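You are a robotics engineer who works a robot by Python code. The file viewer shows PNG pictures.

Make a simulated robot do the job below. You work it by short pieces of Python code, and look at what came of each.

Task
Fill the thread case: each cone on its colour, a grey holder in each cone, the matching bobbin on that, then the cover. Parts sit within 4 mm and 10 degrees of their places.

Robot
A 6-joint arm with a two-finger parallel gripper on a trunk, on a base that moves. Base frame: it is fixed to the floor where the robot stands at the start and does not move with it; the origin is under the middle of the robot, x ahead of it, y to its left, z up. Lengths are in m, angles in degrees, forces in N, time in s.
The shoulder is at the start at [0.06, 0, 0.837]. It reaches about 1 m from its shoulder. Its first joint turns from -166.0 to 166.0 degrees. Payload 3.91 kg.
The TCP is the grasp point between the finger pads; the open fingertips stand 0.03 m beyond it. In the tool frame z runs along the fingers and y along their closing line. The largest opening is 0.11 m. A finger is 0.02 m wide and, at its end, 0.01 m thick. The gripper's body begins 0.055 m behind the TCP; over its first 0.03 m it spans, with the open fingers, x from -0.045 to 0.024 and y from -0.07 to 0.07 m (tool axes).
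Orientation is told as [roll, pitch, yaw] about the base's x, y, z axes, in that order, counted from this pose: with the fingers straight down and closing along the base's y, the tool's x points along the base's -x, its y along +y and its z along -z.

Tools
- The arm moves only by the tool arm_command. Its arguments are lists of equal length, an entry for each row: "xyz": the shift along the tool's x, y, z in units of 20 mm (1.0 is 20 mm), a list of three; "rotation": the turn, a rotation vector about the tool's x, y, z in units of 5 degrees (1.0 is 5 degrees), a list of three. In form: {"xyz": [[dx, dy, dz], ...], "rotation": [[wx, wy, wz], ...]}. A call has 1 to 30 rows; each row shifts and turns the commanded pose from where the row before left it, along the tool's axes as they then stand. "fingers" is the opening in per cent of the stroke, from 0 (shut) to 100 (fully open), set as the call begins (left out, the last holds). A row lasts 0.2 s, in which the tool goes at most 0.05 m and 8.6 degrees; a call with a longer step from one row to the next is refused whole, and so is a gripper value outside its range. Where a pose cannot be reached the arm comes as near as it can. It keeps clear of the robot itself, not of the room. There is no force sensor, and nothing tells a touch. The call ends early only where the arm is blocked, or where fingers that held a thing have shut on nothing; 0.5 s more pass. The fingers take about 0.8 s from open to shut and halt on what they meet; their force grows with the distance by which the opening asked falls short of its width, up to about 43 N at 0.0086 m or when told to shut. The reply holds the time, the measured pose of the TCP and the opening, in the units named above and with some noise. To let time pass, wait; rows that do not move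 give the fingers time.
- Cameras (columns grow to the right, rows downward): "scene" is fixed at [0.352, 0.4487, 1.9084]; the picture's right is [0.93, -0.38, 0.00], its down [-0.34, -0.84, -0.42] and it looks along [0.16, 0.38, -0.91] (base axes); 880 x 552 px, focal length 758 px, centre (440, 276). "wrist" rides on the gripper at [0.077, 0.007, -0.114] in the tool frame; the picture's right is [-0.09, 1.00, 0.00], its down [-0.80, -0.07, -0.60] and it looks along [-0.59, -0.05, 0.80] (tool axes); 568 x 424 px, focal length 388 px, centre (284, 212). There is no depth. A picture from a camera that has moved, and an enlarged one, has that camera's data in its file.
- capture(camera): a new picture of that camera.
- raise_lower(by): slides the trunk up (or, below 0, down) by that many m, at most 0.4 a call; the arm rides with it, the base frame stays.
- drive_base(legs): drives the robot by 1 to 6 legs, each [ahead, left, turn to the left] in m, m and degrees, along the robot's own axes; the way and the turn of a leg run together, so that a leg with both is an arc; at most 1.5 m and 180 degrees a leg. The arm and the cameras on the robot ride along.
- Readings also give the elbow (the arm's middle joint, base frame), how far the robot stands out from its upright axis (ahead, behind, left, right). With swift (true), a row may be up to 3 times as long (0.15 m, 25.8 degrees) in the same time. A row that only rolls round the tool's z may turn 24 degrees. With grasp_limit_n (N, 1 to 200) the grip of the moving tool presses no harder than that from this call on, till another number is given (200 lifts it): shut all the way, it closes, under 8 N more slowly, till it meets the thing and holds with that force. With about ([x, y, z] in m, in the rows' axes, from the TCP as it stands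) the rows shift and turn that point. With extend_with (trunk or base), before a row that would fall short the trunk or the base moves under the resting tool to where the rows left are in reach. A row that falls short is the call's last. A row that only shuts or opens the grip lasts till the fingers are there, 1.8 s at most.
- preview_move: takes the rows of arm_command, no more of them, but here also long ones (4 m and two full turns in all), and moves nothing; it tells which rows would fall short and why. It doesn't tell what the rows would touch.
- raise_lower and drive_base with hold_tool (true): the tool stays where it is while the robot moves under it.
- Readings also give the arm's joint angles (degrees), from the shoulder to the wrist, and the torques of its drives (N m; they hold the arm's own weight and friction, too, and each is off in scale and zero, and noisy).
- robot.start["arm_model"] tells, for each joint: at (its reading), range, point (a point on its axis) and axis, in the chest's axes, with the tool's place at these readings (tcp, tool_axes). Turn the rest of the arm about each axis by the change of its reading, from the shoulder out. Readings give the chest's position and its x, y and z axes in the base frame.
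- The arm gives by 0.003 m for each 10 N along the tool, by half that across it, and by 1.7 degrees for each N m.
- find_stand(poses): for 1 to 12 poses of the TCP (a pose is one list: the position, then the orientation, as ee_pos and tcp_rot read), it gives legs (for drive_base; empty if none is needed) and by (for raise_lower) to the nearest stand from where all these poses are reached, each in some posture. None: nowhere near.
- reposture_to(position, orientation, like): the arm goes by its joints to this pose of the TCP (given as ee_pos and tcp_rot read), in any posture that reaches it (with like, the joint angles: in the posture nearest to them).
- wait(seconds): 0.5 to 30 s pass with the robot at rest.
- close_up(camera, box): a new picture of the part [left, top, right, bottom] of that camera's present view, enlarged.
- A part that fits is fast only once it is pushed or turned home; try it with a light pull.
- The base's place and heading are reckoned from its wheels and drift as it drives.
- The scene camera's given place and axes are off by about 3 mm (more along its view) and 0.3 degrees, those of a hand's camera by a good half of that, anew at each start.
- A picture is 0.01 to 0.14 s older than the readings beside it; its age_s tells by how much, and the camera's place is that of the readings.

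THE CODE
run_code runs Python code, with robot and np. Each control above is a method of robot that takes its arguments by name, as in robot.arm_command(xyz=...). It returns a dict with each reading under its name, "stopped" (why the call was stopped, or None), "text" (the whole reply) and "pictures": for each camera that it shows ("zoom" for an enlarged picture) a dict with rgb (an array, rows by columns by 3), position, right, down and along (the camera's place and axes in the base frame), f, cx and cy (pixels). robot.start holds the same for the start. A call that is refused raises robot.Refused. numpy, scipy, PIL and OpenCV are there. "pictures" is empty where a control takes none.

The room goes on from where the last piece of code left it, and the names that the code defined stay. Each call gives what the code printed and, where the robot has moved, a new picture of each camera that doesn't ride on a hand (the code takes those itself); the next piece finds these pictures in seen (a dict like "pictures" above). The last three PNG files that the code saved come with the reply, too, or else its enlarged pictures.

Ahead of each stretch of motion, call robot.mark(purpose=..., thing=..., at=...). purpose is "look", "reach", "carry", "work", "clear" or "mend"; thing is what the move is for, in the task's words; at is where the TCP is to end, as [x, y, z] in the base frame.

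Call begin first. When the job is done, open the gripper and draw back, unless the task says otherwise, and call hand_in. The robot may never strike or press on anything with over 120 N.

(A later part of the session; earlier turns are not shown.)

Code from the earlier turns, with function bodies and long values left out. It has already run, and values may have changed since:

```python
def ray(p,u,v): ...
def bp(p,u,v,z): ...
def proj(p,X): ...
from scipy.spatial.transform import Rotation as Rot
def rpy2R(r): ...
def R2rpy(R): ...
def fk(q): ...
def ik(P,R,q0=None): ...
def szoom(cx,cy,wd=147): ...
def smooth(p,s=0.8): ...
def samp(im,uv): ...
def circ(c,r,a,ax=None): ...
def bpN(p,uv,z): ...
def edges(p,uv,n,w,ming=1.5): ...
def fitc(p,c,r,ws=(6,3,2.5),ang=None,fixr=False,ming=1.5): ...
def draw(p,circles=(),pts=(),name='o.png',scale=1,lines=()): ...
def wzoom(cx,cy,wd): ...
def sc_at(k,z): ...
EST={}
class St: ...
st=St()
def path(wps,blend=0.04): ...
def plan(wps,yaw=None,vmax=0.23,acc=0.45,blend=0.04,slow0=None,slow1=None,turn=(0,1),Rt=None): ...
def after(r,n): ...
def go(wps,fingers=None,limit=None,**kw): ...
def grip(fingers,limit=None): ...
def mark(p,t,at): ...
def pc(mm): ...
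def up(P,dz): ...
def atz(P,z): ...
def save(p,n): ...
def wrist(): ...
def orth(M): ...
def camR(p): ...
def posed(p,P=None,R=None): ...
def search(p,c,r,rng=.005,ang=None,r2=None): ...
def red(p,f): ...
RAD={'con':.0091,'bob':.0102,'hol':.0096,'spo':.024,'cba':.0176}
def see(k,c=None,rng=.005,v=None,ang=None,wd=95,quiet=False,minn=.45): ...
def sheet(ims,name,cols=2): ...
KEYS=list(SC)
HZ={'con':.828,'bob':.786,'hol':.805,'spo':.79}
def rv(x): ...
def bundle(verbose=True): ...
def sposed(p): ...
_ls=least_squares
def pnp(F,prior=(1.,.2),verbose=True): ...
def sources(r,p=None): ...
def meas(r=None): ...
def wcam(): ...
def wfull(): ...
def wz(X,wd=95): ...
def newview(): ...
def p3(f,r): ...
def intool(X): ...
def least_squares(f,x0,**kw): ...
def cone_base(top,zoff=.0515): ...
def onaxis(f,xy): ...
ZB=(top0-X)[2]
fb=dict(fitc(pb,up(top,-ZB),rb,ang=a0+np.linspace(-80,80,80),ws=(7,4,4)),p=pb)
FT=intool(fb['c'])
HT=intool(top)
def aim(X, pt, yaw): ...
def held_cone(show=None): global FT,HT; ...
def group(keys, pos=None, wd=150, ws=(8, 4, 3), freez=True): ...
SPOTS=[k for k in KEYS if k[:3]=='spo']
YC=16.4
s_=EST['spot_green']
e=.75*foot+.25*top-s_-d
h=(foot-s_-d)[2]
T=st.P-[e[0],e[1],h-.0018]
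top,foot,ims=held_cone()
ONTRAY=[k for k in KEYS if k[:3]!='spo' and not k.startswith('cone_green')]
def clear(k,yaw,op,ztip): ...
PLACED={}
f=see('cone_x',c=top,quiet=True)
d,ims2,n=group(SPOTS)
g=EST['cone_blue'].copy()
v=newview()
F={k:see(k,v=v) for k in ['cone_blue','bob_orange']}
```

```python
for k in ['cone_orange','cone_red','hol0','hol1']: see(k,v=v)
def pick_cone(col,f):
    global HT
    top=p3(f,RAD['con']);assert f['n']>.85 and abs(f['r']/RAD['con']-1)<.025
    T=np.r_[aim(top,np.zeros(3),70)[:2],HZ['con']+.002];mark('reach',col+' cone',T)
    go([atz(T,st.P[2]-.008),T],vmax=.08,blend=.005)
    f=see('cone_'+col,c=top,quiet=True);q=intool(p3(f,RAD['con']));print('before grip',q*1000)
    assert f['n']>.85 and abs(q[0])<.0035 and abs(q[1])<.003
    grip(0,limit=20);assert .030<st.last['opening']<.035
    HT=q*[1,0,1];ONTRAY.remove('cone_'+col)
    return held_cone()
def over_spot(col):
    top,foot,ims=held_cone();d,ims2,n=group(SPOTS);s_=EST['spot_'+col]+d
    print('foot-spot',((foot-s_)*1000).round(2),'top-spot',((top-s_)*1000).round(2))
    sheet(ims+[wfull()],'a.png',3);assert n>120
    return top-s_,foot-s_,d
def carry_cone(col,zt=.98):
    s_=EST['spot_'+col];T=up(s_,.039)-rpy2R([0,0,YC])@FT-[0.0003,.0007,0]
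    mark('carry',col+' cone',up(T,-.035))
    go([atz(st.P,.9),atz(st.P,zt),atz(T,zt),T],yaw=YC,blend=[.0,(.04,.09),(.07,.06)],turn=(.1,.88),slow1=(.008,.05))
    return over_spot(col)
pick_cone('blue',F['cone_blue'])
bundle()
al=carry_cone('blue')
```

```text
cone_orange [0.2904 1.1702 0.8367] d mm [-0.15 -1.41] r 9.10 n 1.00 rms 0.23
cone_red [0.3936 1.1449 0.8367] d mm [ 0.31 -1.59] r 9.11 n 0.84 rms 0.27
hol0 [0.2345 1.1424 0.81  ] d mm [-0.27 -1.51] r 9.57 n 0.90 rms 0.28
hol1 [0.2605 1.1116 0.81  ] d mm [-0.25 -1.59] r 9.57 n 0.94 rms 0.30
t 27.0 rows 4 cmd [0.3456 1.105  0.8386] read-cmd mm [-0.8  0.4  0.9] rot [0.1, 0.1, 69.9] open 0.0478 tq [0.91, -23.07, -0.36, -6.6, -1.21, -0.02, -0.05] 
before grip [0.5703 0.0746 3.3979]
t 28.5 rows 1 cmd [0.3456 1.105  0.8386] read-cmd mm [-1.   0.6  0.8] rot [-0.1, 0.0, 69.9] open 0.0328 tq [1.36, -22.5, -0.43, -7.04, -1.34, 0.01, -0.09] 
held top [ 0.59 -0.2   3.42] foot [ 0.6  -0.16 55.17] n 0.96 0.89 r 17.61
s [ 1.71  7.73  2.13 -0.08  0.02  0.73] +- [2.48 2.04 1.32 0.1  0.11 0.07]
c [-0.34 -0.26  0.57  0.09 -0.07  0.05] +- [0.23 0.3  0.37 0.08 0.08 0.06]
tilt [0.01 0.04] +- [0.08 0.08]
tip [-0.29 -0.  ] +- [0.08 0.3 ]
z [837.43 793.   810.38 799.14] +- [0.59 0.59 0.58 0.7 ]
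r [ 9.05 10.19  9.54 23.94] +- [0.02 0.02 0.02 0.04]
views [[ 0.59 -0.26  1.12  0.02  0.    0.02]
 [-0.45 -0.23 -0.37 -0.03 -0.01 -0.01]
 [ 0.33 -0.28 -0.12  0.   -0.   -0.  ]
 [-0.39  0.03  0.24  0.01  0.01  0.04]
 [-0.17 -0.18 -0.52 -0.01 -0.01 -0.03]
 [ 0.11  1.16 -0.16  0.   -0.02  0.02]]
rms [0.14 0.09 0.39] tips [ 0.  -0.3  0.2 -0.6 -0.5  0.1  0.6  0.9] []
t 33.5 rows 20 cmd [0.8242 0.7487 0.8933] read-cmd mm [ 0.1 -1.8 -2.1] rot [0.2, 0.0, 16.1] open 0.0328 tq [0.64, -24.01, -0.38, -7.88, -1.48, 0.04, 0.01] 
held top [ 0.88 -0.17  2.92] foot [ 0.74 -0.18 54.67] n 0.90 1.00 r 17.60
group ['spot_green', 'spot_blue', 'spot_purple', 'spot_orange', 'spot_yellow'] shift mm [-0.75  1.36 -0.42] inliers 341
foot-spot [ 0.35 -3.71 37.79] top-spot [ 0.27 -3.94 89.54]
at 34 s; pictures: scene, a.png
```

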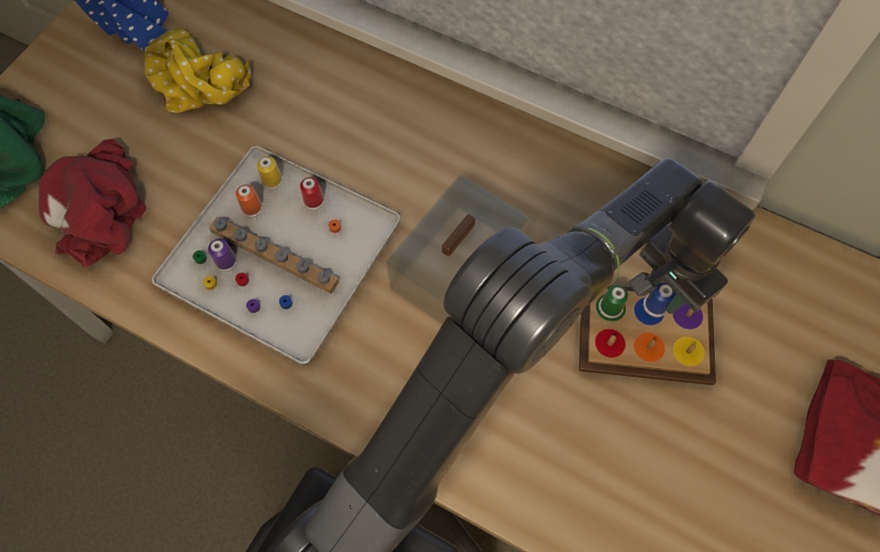

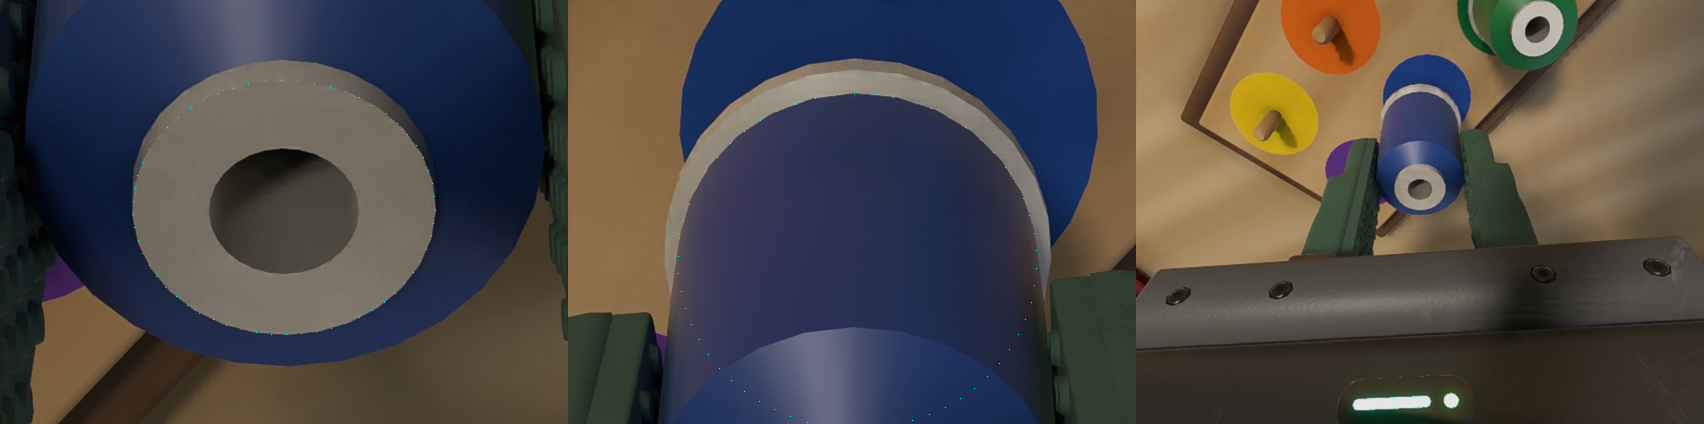

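```python
def trim_cone(col,al):
    e=.25*al[0]+.75*al[1]
    go([st.P-[e[0],e[1],max(al[1][2]-.034,0)]],vmax=.03)
    return over_spot(col)
def lower_cone(col,al):
    e=.25*al[0]+.75*al[1];T=st.P-[e[0],e[1],al[1][2]-.0033];mark('carry',col+' cone',T)
    go([atz(T,st.P[2]-.002),T],vmax=.045,blend=.001,slow0=(.006,.025))
    return over_spot(col)
al=trim_cone('blue',al)
if np.hypot(*al[1][:2])<.0015: al=lower_cone('blue',al)
```

```text
t 34.1 rows 1 cmd [0.8239 0.7525 0.8895] read-cmd mm [-0.3 -1.7 -1.6] rot [0.2, 0.0, 16.1] open 0.0328 tq [0.61, -24.72, -0.35, -7.33, -1.23, -0.02, -0.03] 
held top [ 0.9  -0.17  2.89] foot [ 0.76 -0.18 54.64] n 0.89 1.00 r 17.60
group ['spot_green', 'spot_blue', 'spot_purple', 'spot_orange', 'spot_yellow'] shift mm [-1.26  0.89 -0.76] inliers 353
foot-spot [ 0.14  0.66 34.85] top-spot [ 0.06  0.42 86.6 ]
t 35.5 rows 5 cmd [0.8238 0.7519 0.858 ] read-cmd mm [-0.5 -2.6 -0.4] rot [0.2, 0.0, 16.1] open 0.0328 tq [0.06, -22.91, -0.16, -6.74, -1.19, -0.05, -0.05] 
held top [ 0.9  -0.16  2.86] foot [ 0.78 -0.19 54.61] n 0.91 1.00 r 17.60
group ['spot_green', 'spot_blue', 'spot_purple', 'spot_orange', 'spot_yellow'] shift mm [-1.28  0.03 -0.38] inliers 364
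foot-spot [-0.14 -0.01  4.22] top-spot [-0.22 -0.21 55.96]
at 36 s; pictures: scene, a.png
```

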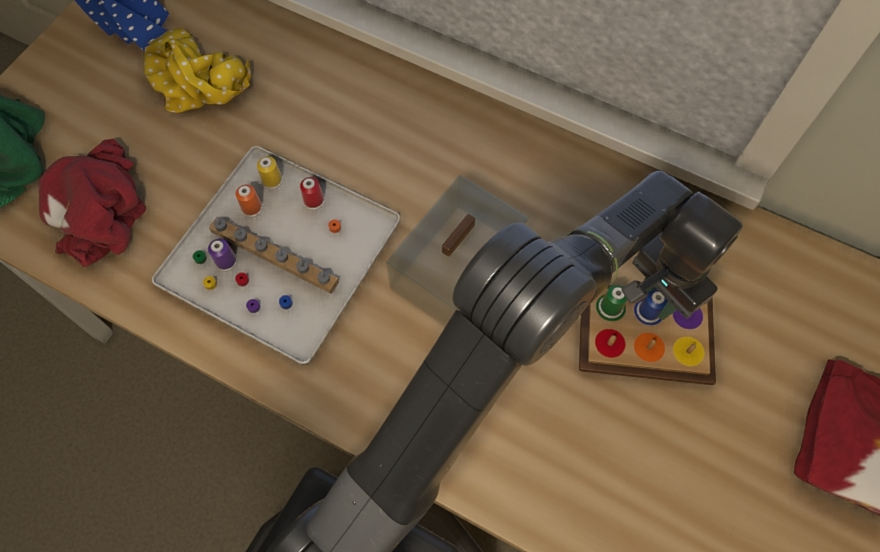

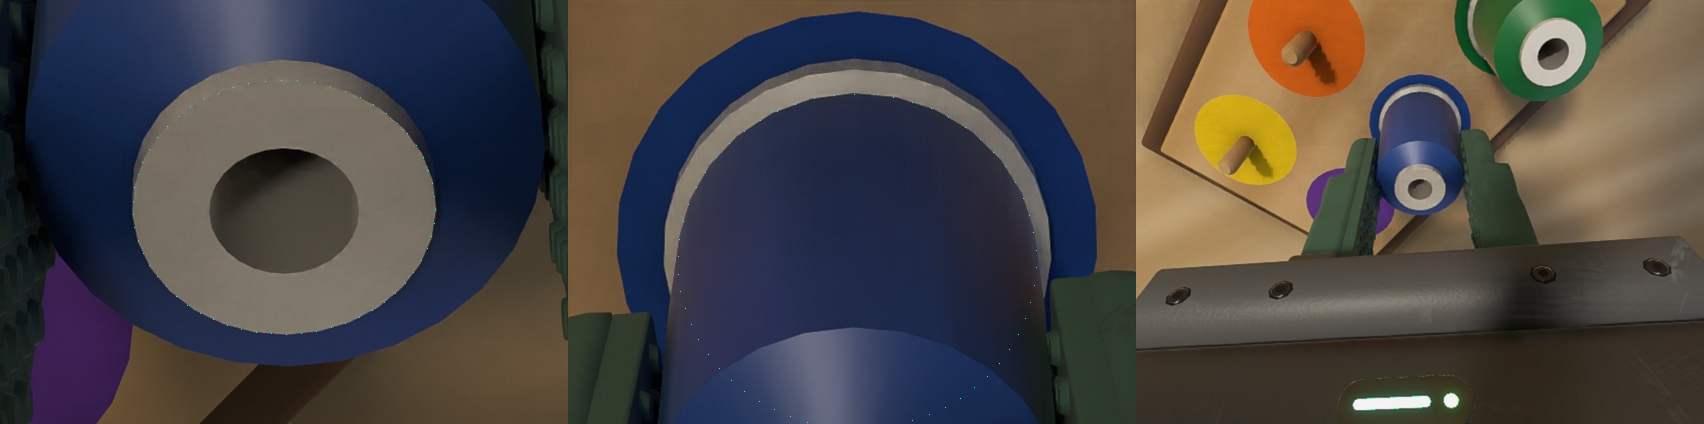

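```python
def release_cone(col,al):
    assert al[1][2]<.0052 and np.hypot(*al[1][:2])<.0015
    mark('clear',col+' cone',up(st.P,.05))
    grip(pc(48))
    f=see('cone_x',c=EST['spot_'+col]+al[2]+al[0],quiet=True);d,ims2,n=group(SPOTS);PLACED[col]=p3(f,RAD['con'])-d;print('placed',col,(PLACED[col]-EST['spot_'+col])*1000)
def to_cone(col,others=()):
    g=EST['cone_'+col].copy();mark('reach',col+' cone',up(g,.002))
    go([atz(st.P,.885),atz(st.P,.96),atz(g,.96),up(g,.043)],yaw=70,blend=[0,(.04,.09),(.08,.06)],turn=(.08,.9))
    v=newview();f=see('cone_'+col,v=v)
    for k in others: see(k,v=v,minn=.75)
    sheet([f,wfull()],'b.png');return f
release_cone('blue',al)
f=to_cone('purple',['bob_green','bob_yellow','hol2','hol3','cone_orange'])
pick_cone('purple',f)
al=carry_cone('purple')
```

```text
t 36.1 rows 1 cmd [0.8238 0.7519 0.858 ] read-cmd mm [ 0.6 -2.2 -1.5] rot [0.1, 0.1, 16.1] open 0.0482 tq [1.09, -24.36, -0.2, -7.35, -1.18, 0.23, -0.08] 
group ['spot_green', 'spot_blue', 'spot_purple', 'spot_orange', 'spot_yellow'] shift mm [ 0.06  0.66 -0.32] inliers 354
placed blue [-0.3077 -0.1429 55.9696]
t 41.4 rows 21 cmd [0.2234 1.0884 0.8804] read-cmd mm [ 1.5 -0.6  2.4] rot [0.2, 0.0, 69.6] open 0.0482 tq [1.11, -21.05, -0.48, -6.85, -1.15, -0.03, -0.08] 
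cone_purple [0.2254 1.0881 0.8374] d mm [ 1.97 -0.32] r 9.08 n 1.00 rms 0.26
bob_green [0.1874 1.1079 0.793 ] d mm [ 1.74 -0.29] r 10.22 n 0.97 rms 0.28
bob_yellow [0.1916 1.0561 0.793 ] d mm [ 1.77 -0.48] r 10.25 n 0.65 rms 0.39
hol2 [0.2887 1.0814 0.8104] d mm [ 2.1  -0.38] r 9.56 n 0.92 rms 0.29
hol3 [0.3147 1.0506 0.8104] d mm [ 2.18 -0.5 ] r 9.56 n 0.93 rms 0.29
cone_orange [0.2905 1.1731 0.8375] d mm [-0.11  2.62] r 9.43 n 0.11 rms 0.49
t 42.6 rows 4 cmd [0.2237 1.0885 0.8394] read-cmd mm [0.8 1.9 0.5] rot [0.2, 0.1, 69.6] open 0.0482 tq [1.02, -21.84, -0.55, -6.83, -1.11, 0.1, -0.08] 
before grip [ 1.6801 -0.3928  3.1366]
t 44.3 rows 1 cmd [0.2237 1.0885 0.8394] read-cmd mm [-0.6  1.   1.8] rot [0.0, -0.1, 69.6] open 0.0331 tq [1.26, -22.26, -0.39, -6.28, -1.3, -0.07, -0.09] 
held top [ 1.81 -0.17  3.52] foot [ 1.79 -0.2  55.27] n 0.95 0.99 r 17.55
t 50.1 rows 23 cmd [0.8786 0.721  0.8934] read-cmd mm [ 0.3 -2.5 -2.6] rot [0.2, 0.3, 16.1] open 0.0331 tq [0.69, -26.77, -0.22, -8.21, -1.37, 0.07, -0.06] 
held top [ 1.61 -0.18  3.78] foot [ 1.58 -0.23 55.53] n 0.93 1.00 r 17.61
group ['spot_blue', 'spot_purple', 'spot_yellow'] shift mm [-1.96 -0.31 -1.05] inliers 180
foot-spot [ 1.88 -2.7  37.18] top-spot [ 2.11 -2.8  88.93]
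at 50 s; pictures: scene, b.png, a.png
```

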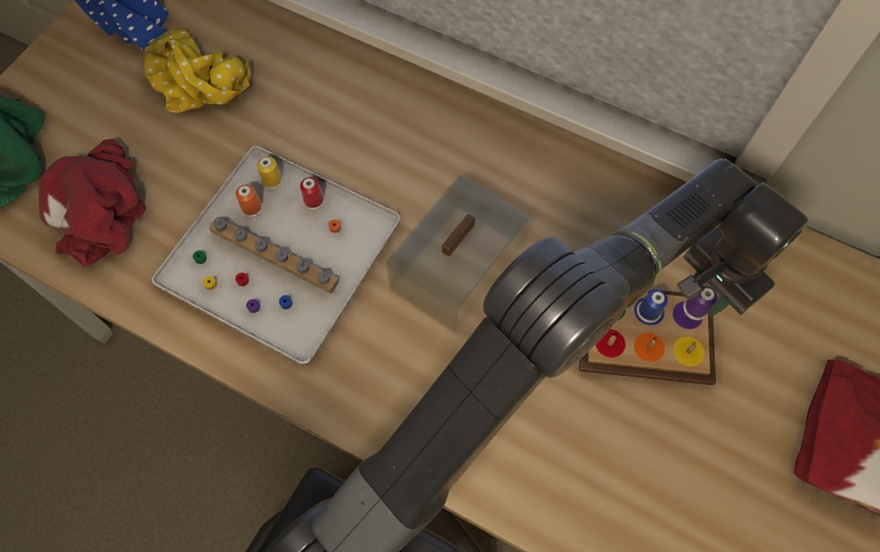

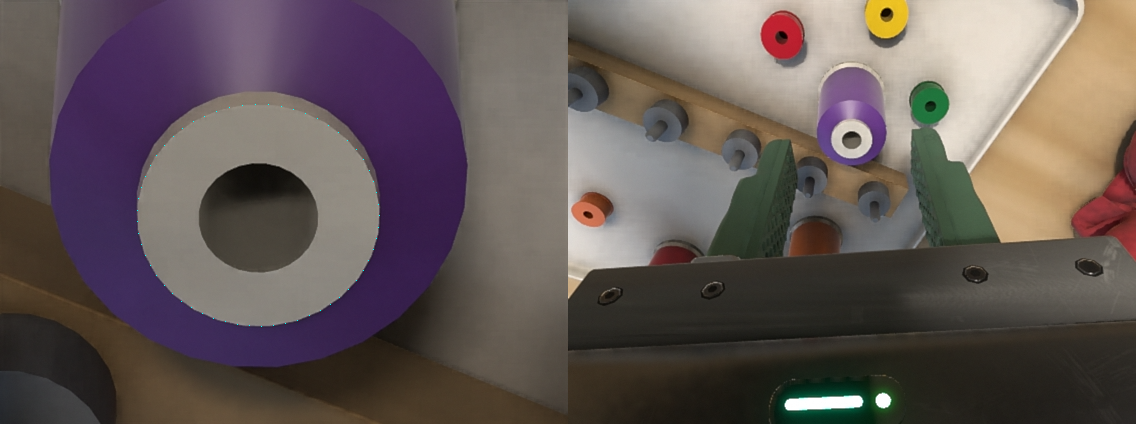

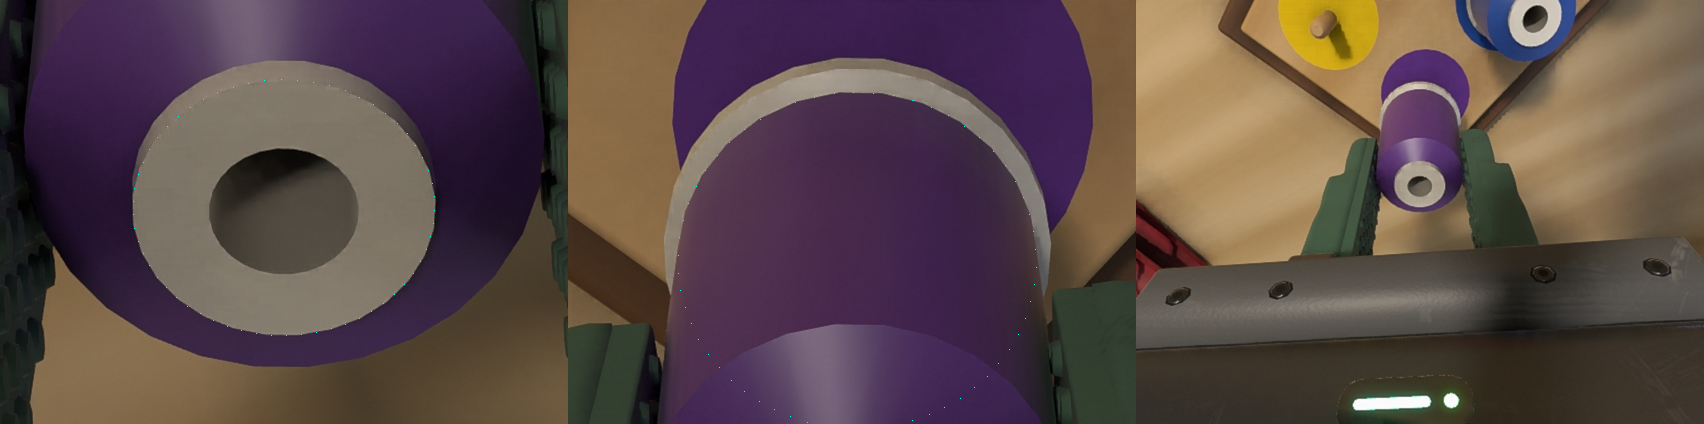

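```python
def rebase(i0,apply=True):
    L=st.log[i0:];c=st.P.copy()
    def res(x):
        E=rv(x[3:]);out=[]
        for P,R,r in L:
            Pm,Rm=meas(r);out+=list((c+E@(P-c)+x[:3]/1000-Pm)*1000/[.7,.7,1.2])+list(np.degrees(Rot.from_matrix(E@R@Rm.T).as_rotvec())/.1)
        return np.array(out)
    s=_ls(res,np.zeros(6),loss='soft_l1');print('rebase',s.x.round(2),'rms',np.sqrt((s.fun.reshape(-1,6)**2).mean(0)).round(2))
    if apply: st.P=st.P+s.x[:3]/1000;st.R=rv(s.x[3:])@st.R;st.i0=len(st.log)
    return s
s=rebase(6);print((s.fun.reshape(-1,6)*[.7,.7,1.2,.1,.1,.1]).round(2));print(R2rpy(st.R))
def trim_cone(col,al):
    e=al[1]+(rpy2R([0,0,YC])-st.R)@FT
    go([st.P-[e[0],e[1],max(al[1][2]-.034,0)]],vmax=.03,yaw=YC)
    return over_spot(col)
al=trim_cone('purple',al)
if np.hypot(*al[1][:2])<.0015: al=lower_cone('purple',al)
```

```text
rebase [-0.33 -1.66 -0.97  0.11  0.13 -0.2 ] rms [1.31 1.85 1.   0.89 0.98 1.22]
[[-0.49 -2.53 -1.63 -0.01 -0.06 -0.05]
 [-0.12 -2.37 -2.77 -0.01  0.07 -0.08]
 [-0.52 -2.17  0.53  0.05 -0.08 -0.07]
 [ 0.92  0.75 -1.18  0.05  0.05 -0.08]
 [ 1.7  -0.1   0.11  0.14 -0.   -0.09]
 [ 1.9  -0.3   0.21  0.14  0.19 -0.15]
 [-0.33  0.34  1.34 -0.12  0.07  0.04]
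 [ 0.04  0.22  0.85 -0.12  0.07  0.04]
 [ 0.15  1.18 -0.39 -0.12  0.07  0.1 ]
 [-0.95  0.78  0.71 -0.03 -0.01  0.1 ]
 [-0.6   1.23 -1.14  0.1  -0.07  0.23]
 [ 0.05 -1.24  0.76  0.1  -0.08  0.19]
 [ 1.45 -0.34 -0.54  0.02  0.16  0.2 ]
 [-0.64  0.84  1.65 -0.05 -0.17  0.08]]
[ 0.1395  0.0979 16.2031]
t 50.7 rows 1 cmd [0.8762 0.7222 0.8893] read-cmd mm [ 1.1 -0.8 -0.4] rot [0.2, 0.2, 16.1] open 0.0331 tq [0.9, -26.17, -0.18, -7.86, -1.21, 0.04, -0.05] 
held top [ 1.65 -0.18  3.7 ] foot [ 1.62 -0.22 55.45] n 0.92 1.00 r 17.60
group ['spot_blue', 'spot_purple', 'spot_yellow'] shift mm [-1.11 -0.37 -0.27] inliers 182
foot-spot [-0.52  0.28 34.57] top-spot [-0.38  0.14 86.32]
t 52.0 rows 5 cmd [0.8767 0.7219 0.858 ] read-cmd mm [-0.  -0.2 -0.2] rot [0.1, 0.2, 16.1] open 0.0331 tq [0.36, -23.5, -0.29, -6.78, -1.13, -0.27, -0.06] 
held top [ 1.72 -0.17  3.61] foot [ 1.65 -0.21 55.35] n 0.93 1.00 r 17.58
group ['spot_blue', 'spot_purple', 'spot_yellow'] shift mm [-2.57 -0.03 -0.7 ] inliers 178
foot-spot [0.35 0.15 4.  ] top-spot [ 0.42  0.08 55.75]
at 52 s; pictures: scene, a.png
```

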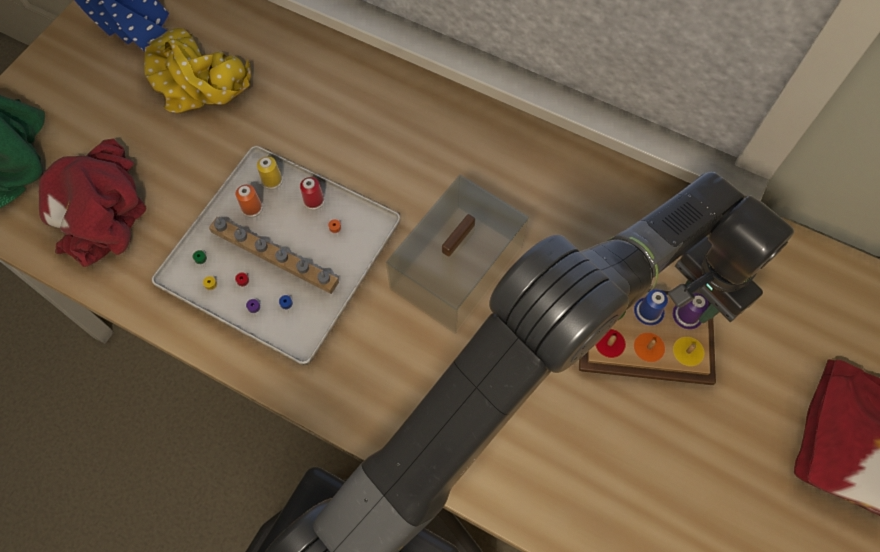

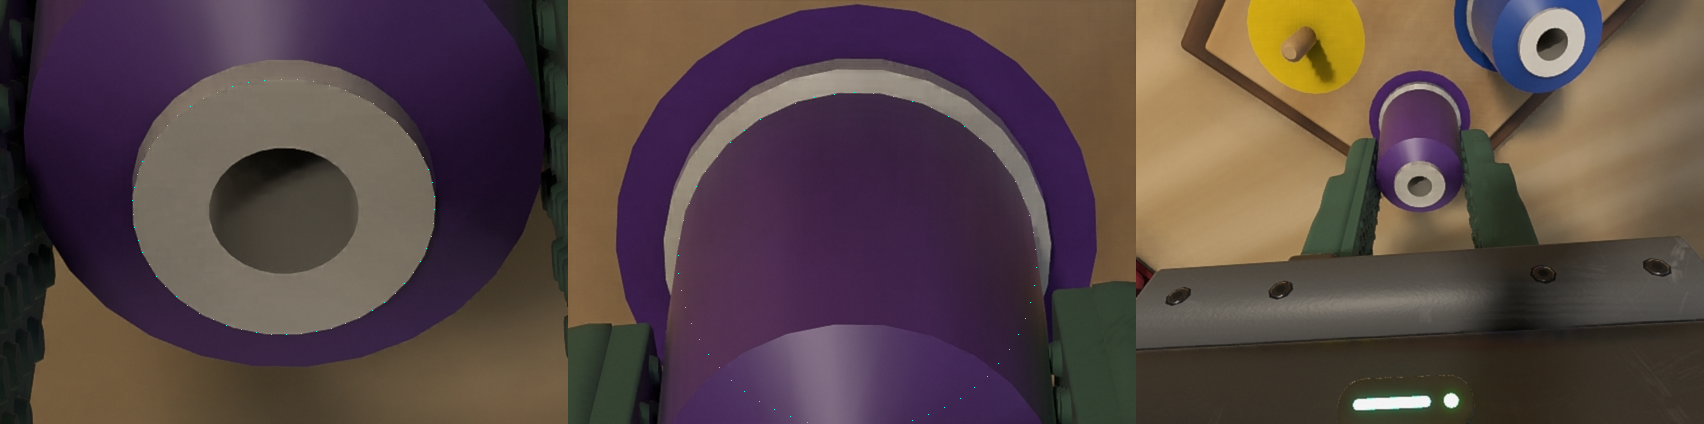

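```python
_plan=plan
def plan(wps,**kw):
    xyz,rot,Ps,Rs=_plan(wps,**kw);P,R=Ps[0].copy(),Rs[0].copy();xyz=[];rot=[];Pq=[P];Rq=[R]
    for i in range(1,len(Ps)):
        d=np.round(R.T@(Ps[i]-P)/.02,2);w=np.round(np.degrees(Rot.from_matrix(R.T@Rs[i]).as_rotvec())/5,2)
        xyz.append(d.tolist());rot.append(w.tolist());P=P+R@d*.02;R=R@rv(w*5);Pq.append(P);Rq.append(R)
    return xyz,rot,np.array(Pq),Rq
CO=np.array([-.0012,.0005,0.0])   # command offset at the case
def carry_cone(col,zt=.98):
    s_=EST['spot_'+col];T=up(s_,.039)-rpy2R([0,0,YC])@FT+CO
    mark('carry',col+' cone',up(T,-.035))
    go([atz(st.P,.9),atz(st.P,zt),atz(T,zt),atz(T,.925),T],yaw=YC,blend=[.0,(.04,.09),(.08,.0275),0],turn=(.1,.85),slow1=(.006,.05))
    return over_spot(col)
def set_cone(col,al):
    global CO
    CO[:2]-=.6*al[1][:2]
    if np.hypot(*al[1][:2])>.0018: al=trim_cone(col,al)
    assert np.hypot(*al[1][:2])<.0018
    return lower_cone(col,al)
release_cone('purple',al)
f=to_cone('yellow',['cone_red'])
pick_cone('yellow',f)
al=carry_cone('yellow')
al=set_cone('yellow',al)
```

```text
t 52.8 rows 1 cmd [0.8767 0.7219 0.858 ] read-cmd mm [ 1.  -0.2 -2.4] rot [0.1, 0.3, 16.4] open 0.048 tq [0.52, -25.82, -0.37, -7.7, -1.29, 0.14, -0.03] 
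group ['spot_blue', 'spot_purple', 'spot_yellow'] shift mm [-1.8   0.16 -1.28] inliers 188
placed purple [ 0.384  -0.0619 55.6498]
t 58.0 rows 21 cmd [0.3382 1.2107 0.8806] read-cmd mm [ 1.1  1.4 -1.2] rot [-0.3, 0.1, 69.6] open 0.048 tq [0.95, -26.73, -0.16, -8.03, -1.28, 0.1, -0.07] 
cone_yellow [0.3388 1.21   0.8375] d mm [ 0.64 -0.64] r 9.02 n 0.96 rms 0.29
cone_red [0.3937 1.1448 0.8375] d mm [ 0.52 -0.57] r 9.02 n 0.98 rms 0.30
t 59.1 rows 4 cmd [0.3377 1.2087 0.8394] read-cmd mm [-0.   0.3 -0.6] rot [-0.2, 0.1, 69.7] open 0.048 tq [0.99, -27.08, -0.39, -7.46, -1.36, -0.02, -0.05] 
before grip [-0.6649  0.5607  2.7193]
t 60.8 rows 1 cmd [0.3377 1.2087 0.8394] read-cmd mm [ 0.3 -0.1 -0.4] rot [0.2, 0.1, 70.3] open 0.0328 tq [0.65, -26.85, -0.73, -7.4, -1.09, 0.05, -0.08] 
held top [-0.09 -0.21  2.4 ] foot [-0.41 -0.   54.15] n 0.98 0.99 r 17.55
t 66.6 rows 23 cmd [0.8475 0.6681 0.8922] read-cmd mm [ 1.9  0.8 -2. ] rot [0.1, 0.0, 16.3] open 0.0324 tq [0.71, -24.96, -0.16, -7.46, -1.21, -0.07, -0.02] 
held top [-0.08 -0.21  2.36] foot [-0.43 -0.01 54.11] n 0.99 1.00 r 17.56
group ['spot_blue', 'spot_purple', 'spot_orange', 'spot_yellow'] shift mm [-0.52 -0.12  0.36] inliers 266
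foot-spot [ 1.18  1.53 36.62] top-spot [ 0.93  1.1  88.37]
t 67.0 rows 1 cmd [0.8463 0.6665 0.8896] read-cmd mm [ 1.7  0.7 -4.1] rot [0.1, 0.0, 16.3] open 0.0324 tq [1.12, -24.67, -0.32, -7.7, -1.25, -0.02, -0.08] 
held top [-0.11 -0.21  2.4 ] foot [-0.46 -0.01 54.15] n 0.97 1.00 r 17.57
group ['spot_green', 'spot_blue', 'spot_purple', 'spot_orange', 'spot_yellow'] shift mm [-1.   -0.27 -1.12] inliers 309
foot-spot [ 0.23 -0.04 33.37] top-spot [ 0.03 -0.44 85.12]
t 68.4 rows 5 cmd [0.8461 0.6666 0.8596] read-cmd mm [ 1.2 -0.2 -0.9] rot [0.2, -0.1, 16.3] open 0.0324 tq [2.41, -23.61, -0.42, -7.08, -1.61, 0.69, -0.1] 
held top [-0.05 -0.2   2.29] foot [-0.38  0.   54.05] n 0.99 1.00 r 17.54
group ['spot_blue', 'spot_purple', 'spot_orange', 'spot_yellow'] shift mm [-1.45 -0.63 -0.02] inliers 270
foot-spot [ 0.02 -0.38  5.57] top-spot [-0.28 -0.89 57.31]
at 68 s; pictures: scene, b.png, a.png
```

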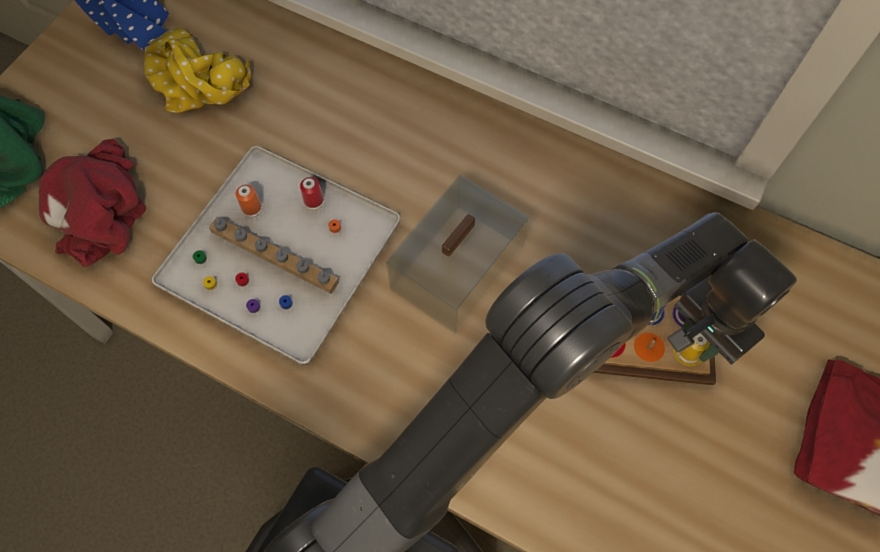

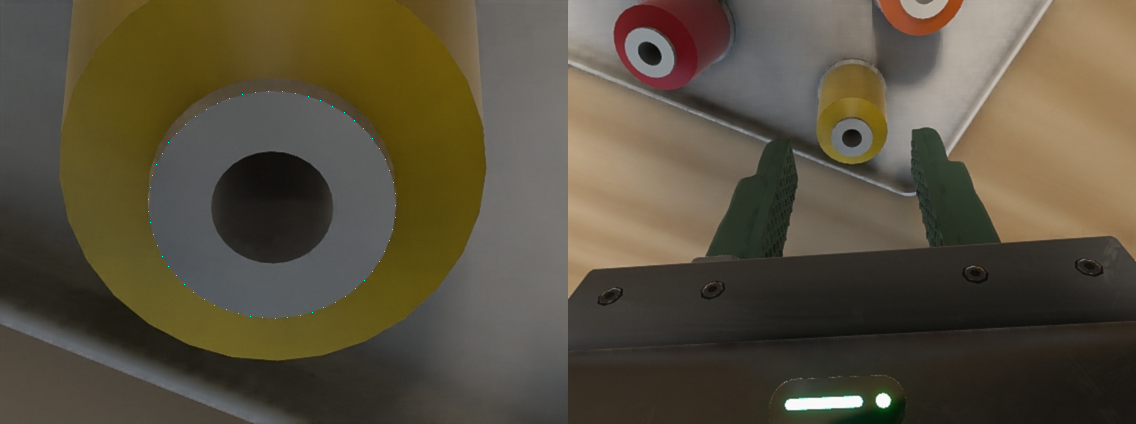

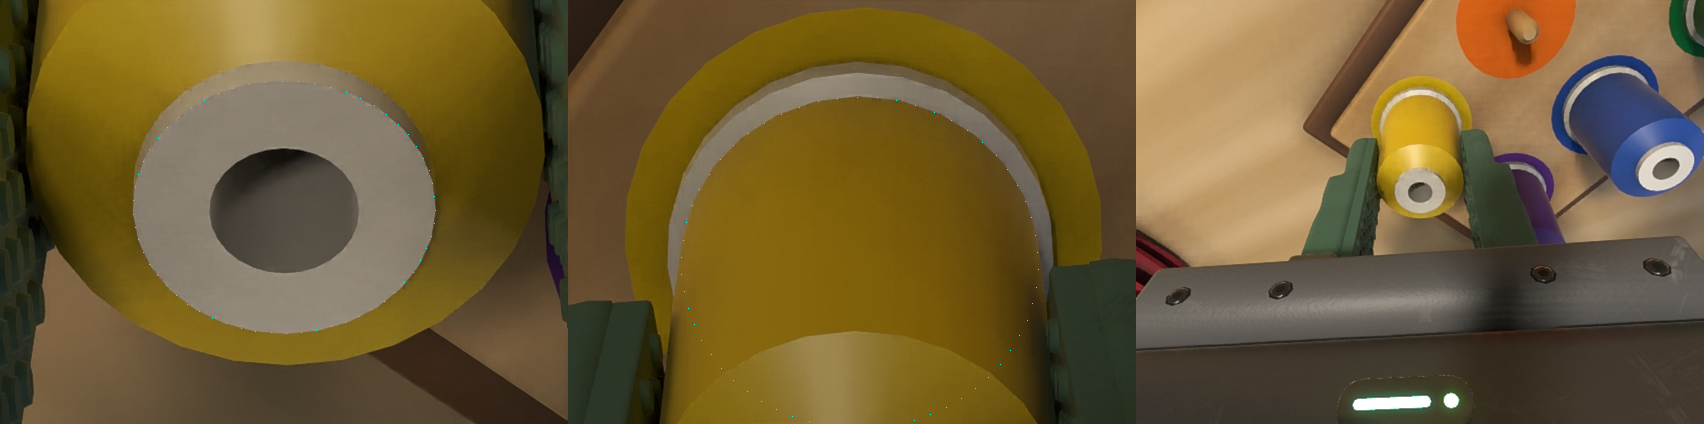

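```python
def seat_cone(col,al):
    if al[1][2]>.0049:
        mark('work',col+' cone',up(st.P,-.002))
        go([st.P-[al[0][0]*.5,al[0][1]*.5,al[1][2]-.0035]],vmax=.02);al=over_spot(col)
    return al
def lower_cone(col,al):
    e=.25*al[0]+.75*al[1];T=st.P-[e[0],e[1],al[1][2]-.0028];mark('carry',col+' cone',T)
    go([atz(T,st.P[2]-.002),T],vmax=.045,blend=.001,slow0=(.006,.025))
    return over_spot(col)
al=seat_cone('yellow',al)
release_cone('yellow',al)
f=to_cone('orange',['cone_red'])
pick_cone('orange',f)
al=carry_cone('orange')
al=set_cone('orange',al)
```

```text
t 69.0 rows 1 cmd [0.8462 0.6671 0.8576] read-cmd mm [ 1.1  0.8 -0.1] rot [0.1, -0.1, 16.3] open 0.0324 tq [1.13, -22.9, -0.5, -5.19, -1.23, 1.15, -0.02] 
held top [ 0.   -0.19  2.21] foot [-0.33  0.01 53.97] n 0.98 1.00 r 17.53
group ['spot_blue', 'spot_purple', 'spot_orange', 'spot_yellow'] shift mm [-1.08  0.58 -0.02] inliers 277
foot-spot [-0.28 -0.15  4.45] top-spot [-0.7  -0.61 56.2 ]
t 69.6 rows 1 cmd [0.8462 0.6671 0.8576] read-cmd mm [-0.1  0.2 -0.9] rot [0.1, -0.1, 16.3] open 0.0478 tq [1.01, -24.06, -0.44, -7.71, -1.14, 0.18, -0.05] 
group ['spot_blue', 'spot_purple', 'spot_orange', 'spot_yellow'] shift mm [-1.01  0.51  0.49] inliers 306
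placed yellow [-0.259  -0.1939 55.7331]
t 75.0 rows 22 cmd [0.2906 1.1704 0.8806] read-cmd mm [-1.2  0.1 -1.3] rot [0.0, 0.0, 70.0] open 0.0478 tq [1.12, -24.65, -0.34, -7.65, -1.24, 0.06, -0.1] 
cone_orange [0.2903 1.1696 0.8375] d mm [-0.31 -0.93] r 8.89 n 0.97 rms 0.31
cone_red [0.3913 1.1449 0.8375] d mm [-1.95 -0.54] r 8.89 n 0.98 rms 0.22
t 76.2 rows 4 cmd [0.292  1.1708 0.8394] read-cmd mm [ 0.2 -1.  -0.7] rot [0.0, 0.0, 70.0] open 0.0478 tq [1.06, -25.13, -0.12, -7.36, -1.24, 0.03, -0.07] 
before grip [0.9457 1.107  2.6839]
t 77.9 rows 1 cmd [0.292  1.1708 0.8394] read-cmd mm [-1.1 -0.5  0.2] rot [-0.2, 0.0, 70.0] open 0.0327 tq [0.75, -25.67, -0.18, -7.36, -1.2, 0.02, -0.07] 
held top [ 1.35 -0.18  2.41] foot [ 0.99 -0.08 54.16] n 1.00 0.99 r 17.58
t 83.5 rows 22 cmd [0.795  0.6957 0.8922] read-cmd mm [-1.2 -0.6 -0.4] rot [0.3, 0.0, 16.2] open 0.0328 tq [0.5, -22.59, -0.36, -6.96, -1.25, 0.23, -0.01] 
held top [ 1.28 -0.18  2.49] foot [ 0.95 -0.11 54.24] n 0.98 1.00 r 17.57
group ['spot_green', 'spot_blue', 'spot_purple', 'spot_red', 'spot_orange', 'spot_yellow'] shift mm [-2.48  0.72  0.64] inliers 340
foot-spot [-0.55 -1.53 37.8 ] top-spot [-0.78 -1.98 89.55]
t 84.7 rows 5 cmd [0.7955 0.6973 0.8572] read-cmd mm [1.  0.2 1. ] rot [0.0, 0.2, 16.3] open 0.0328 tq [-0.15, -21.3, -0.23, -7.21, -0.77, -0.54, -0.01] 
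held top [ 1.22 -0.2   2.57] foot [ 0.87 -0.12 54.32] n 0.97 1.00 r 17.59
group ['spot_green', 'spot_blue', 'spot_red', 'spot_orange', 'spot_yellow'] shift mm [-0.91  0.69  0.63] inliers 323
foot-spot [0.54 0.64 4.12] top-spot [ 0.4   0.44 55.87]
at 85 s; pictures: scene, b.png, a.png
```

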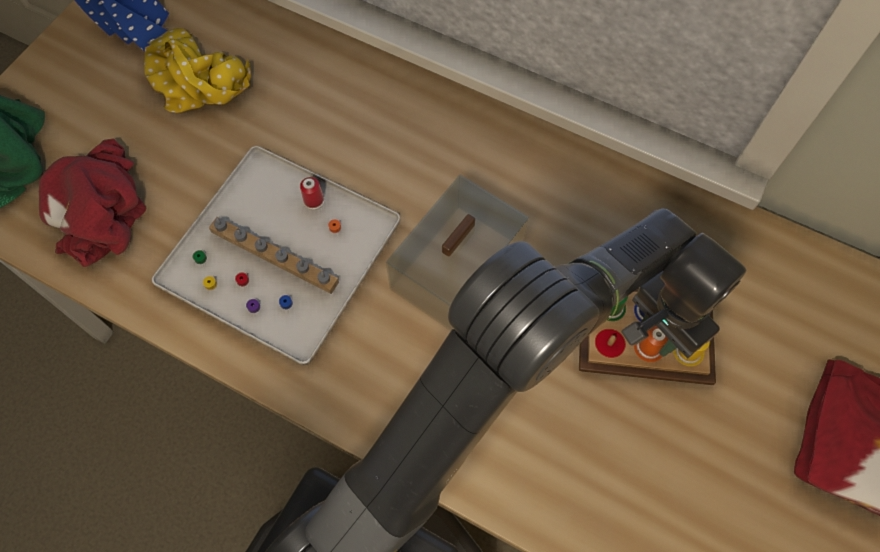

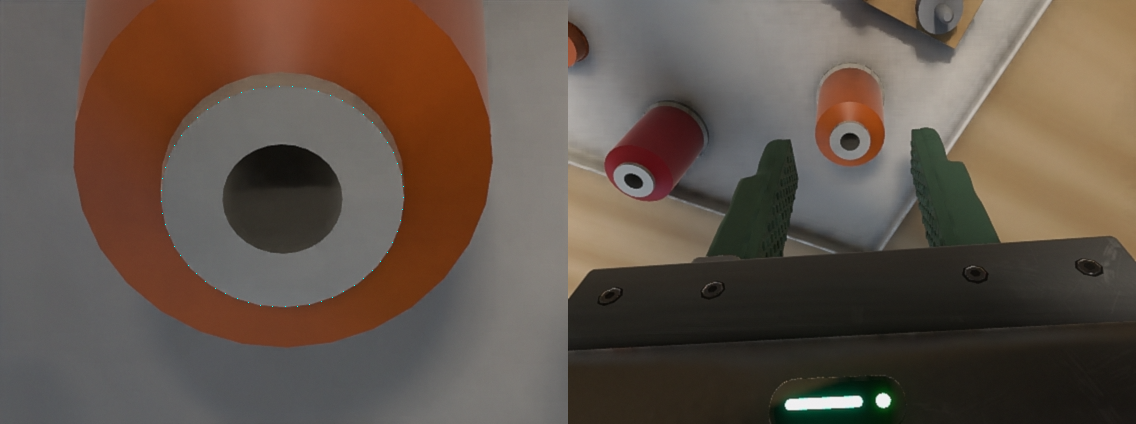

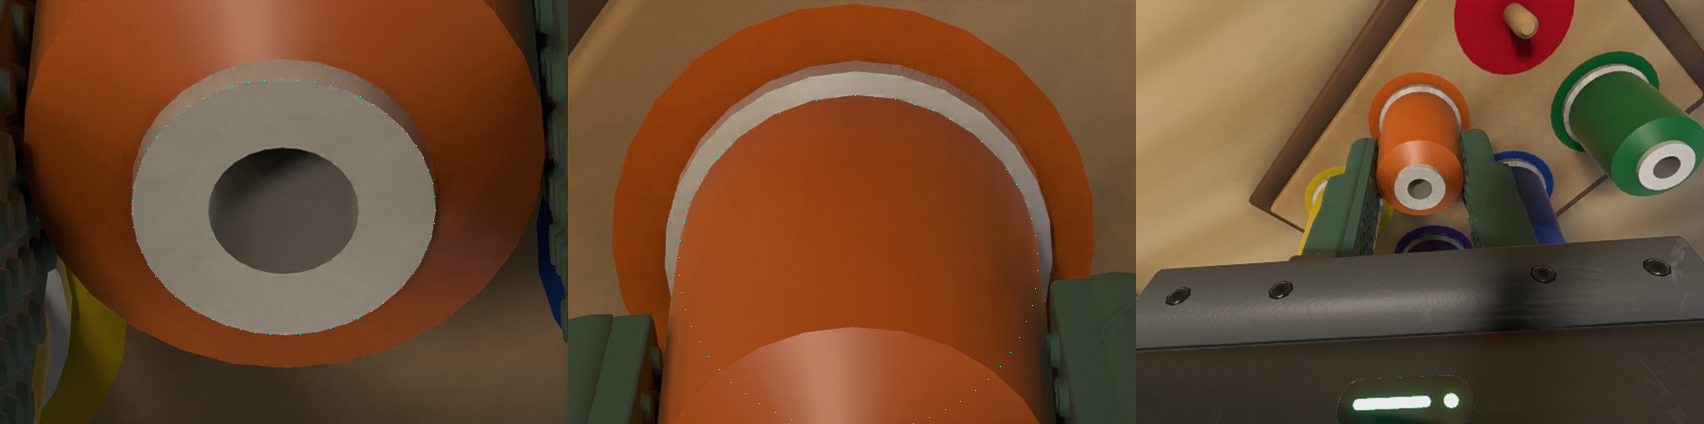

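```python
release_cone('orange',al)
f=to_cone('red')
pick_cone('red',f)
al=carry_cone('red')
al=set_cone('red',al)
```

```text
t 85.8 rows 1 cmd [0.7955 0.6973 0.8572] read-cmd mm [ 1.5  0.4 -0.8] rot [0.0, 0.2, 16.3] open 0.048 tq [0.85, -22.2, -0.34, -7.3, -1.2, 0.22, 0.0] 
group ['spot_green', 'spot_blue', 'spot_red', 'spot_orange', 'spot_yellow'] shift mm [-0.6  -0.15 -0.35] inliers 326
placed orange [ 0.3348  0.5387 55.8454]
t 90.6 rows 19 cmd [0.3932 1.1455 0.8804] read-cmd mm [ 1.7 -1.  -2.2] rot [-0.1, 0.0, 69.9] open 0.048 tq [1.21, -24.8, -0.44, -7.51, -1.27, 0.01, -0.06] 
cone_red [0.3941 1.1437 0.8375] d mm [ 0.94 -1.7 ] r 9.04 n 0.96 rms 0.33
t 91.8 rows 4 cmd [0.3925 1.1447 0.8394] read-cmd mm [ 0.  -1.5 -1.8] rot [-0.1, 0.0, 69.9] open 0.048 tq [0.45, -25.15, -0.2, -6.97, -1.31, -0.03, 0.01] 
before grip [-0.9979  0.6381  1.1846]
t 93.7 rows 1 cmd [0.3925 1.1447 0.8394] read-cmd mm [ 0.  -1.5 -1.6] rot [0.1, 0.0, 69.9] open 0.0327 tq [0.93, -24.65, -0.06, -7.29, -1.2, 0.1, -0.04] 
held top [-0.54 -0.22  1.02] foot [-0.77 -0.01 52.77] n 0.97 1.00 r 17.56
t 98.4 rows 19 cmd [0.7403 0.7242 0.891 ] read-cmd mm [ 0.9 -2.   0.1] rot [-0.1, 0.1, 16.2] open 0.0327 tq [0.58, -19.75, 0.01, -7.29, -1.32, 0.14, -0.02] 
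held top [-0.55 -0.22  0.99] foot [-0.82 -0.   52.74] n 0.99 1.00 r 17.58
group ['spot_green', 'spot_blue', 'spot_red', 'spot_orange'] shift mm [-0.8  -0.75 -0.08] inliers 200
foot-spot [ 0.16 -0.83 39.3 ] top-spot [-0.04 -1.07 91.05]
t 99.7 rows 5 cmd [0.7402 0.725  0.8544] read-cmd mm [ 1.5 -1.3  1.7] rot [-0.1, 0.2, 16.2] open 0.0327 tq [0.68, -16.3, -0.44, -5.87, -0.94, -0.94, -0.03] 
held top [-0.6  -0.22  1.05] foot [-0.87 -0.02 52.8 ] n 1.00 1.00 r 17.60
group ['spot_green', 'spot_red', 'spot_orange'] shift mm [-1.08 -0.51  0.02] inliers 165
foot-spot [0.88 0.38 4.14] top-spot [ 0.79  0.2  55.89]
at 100 s; pictures: scene, b.png, a.png
```

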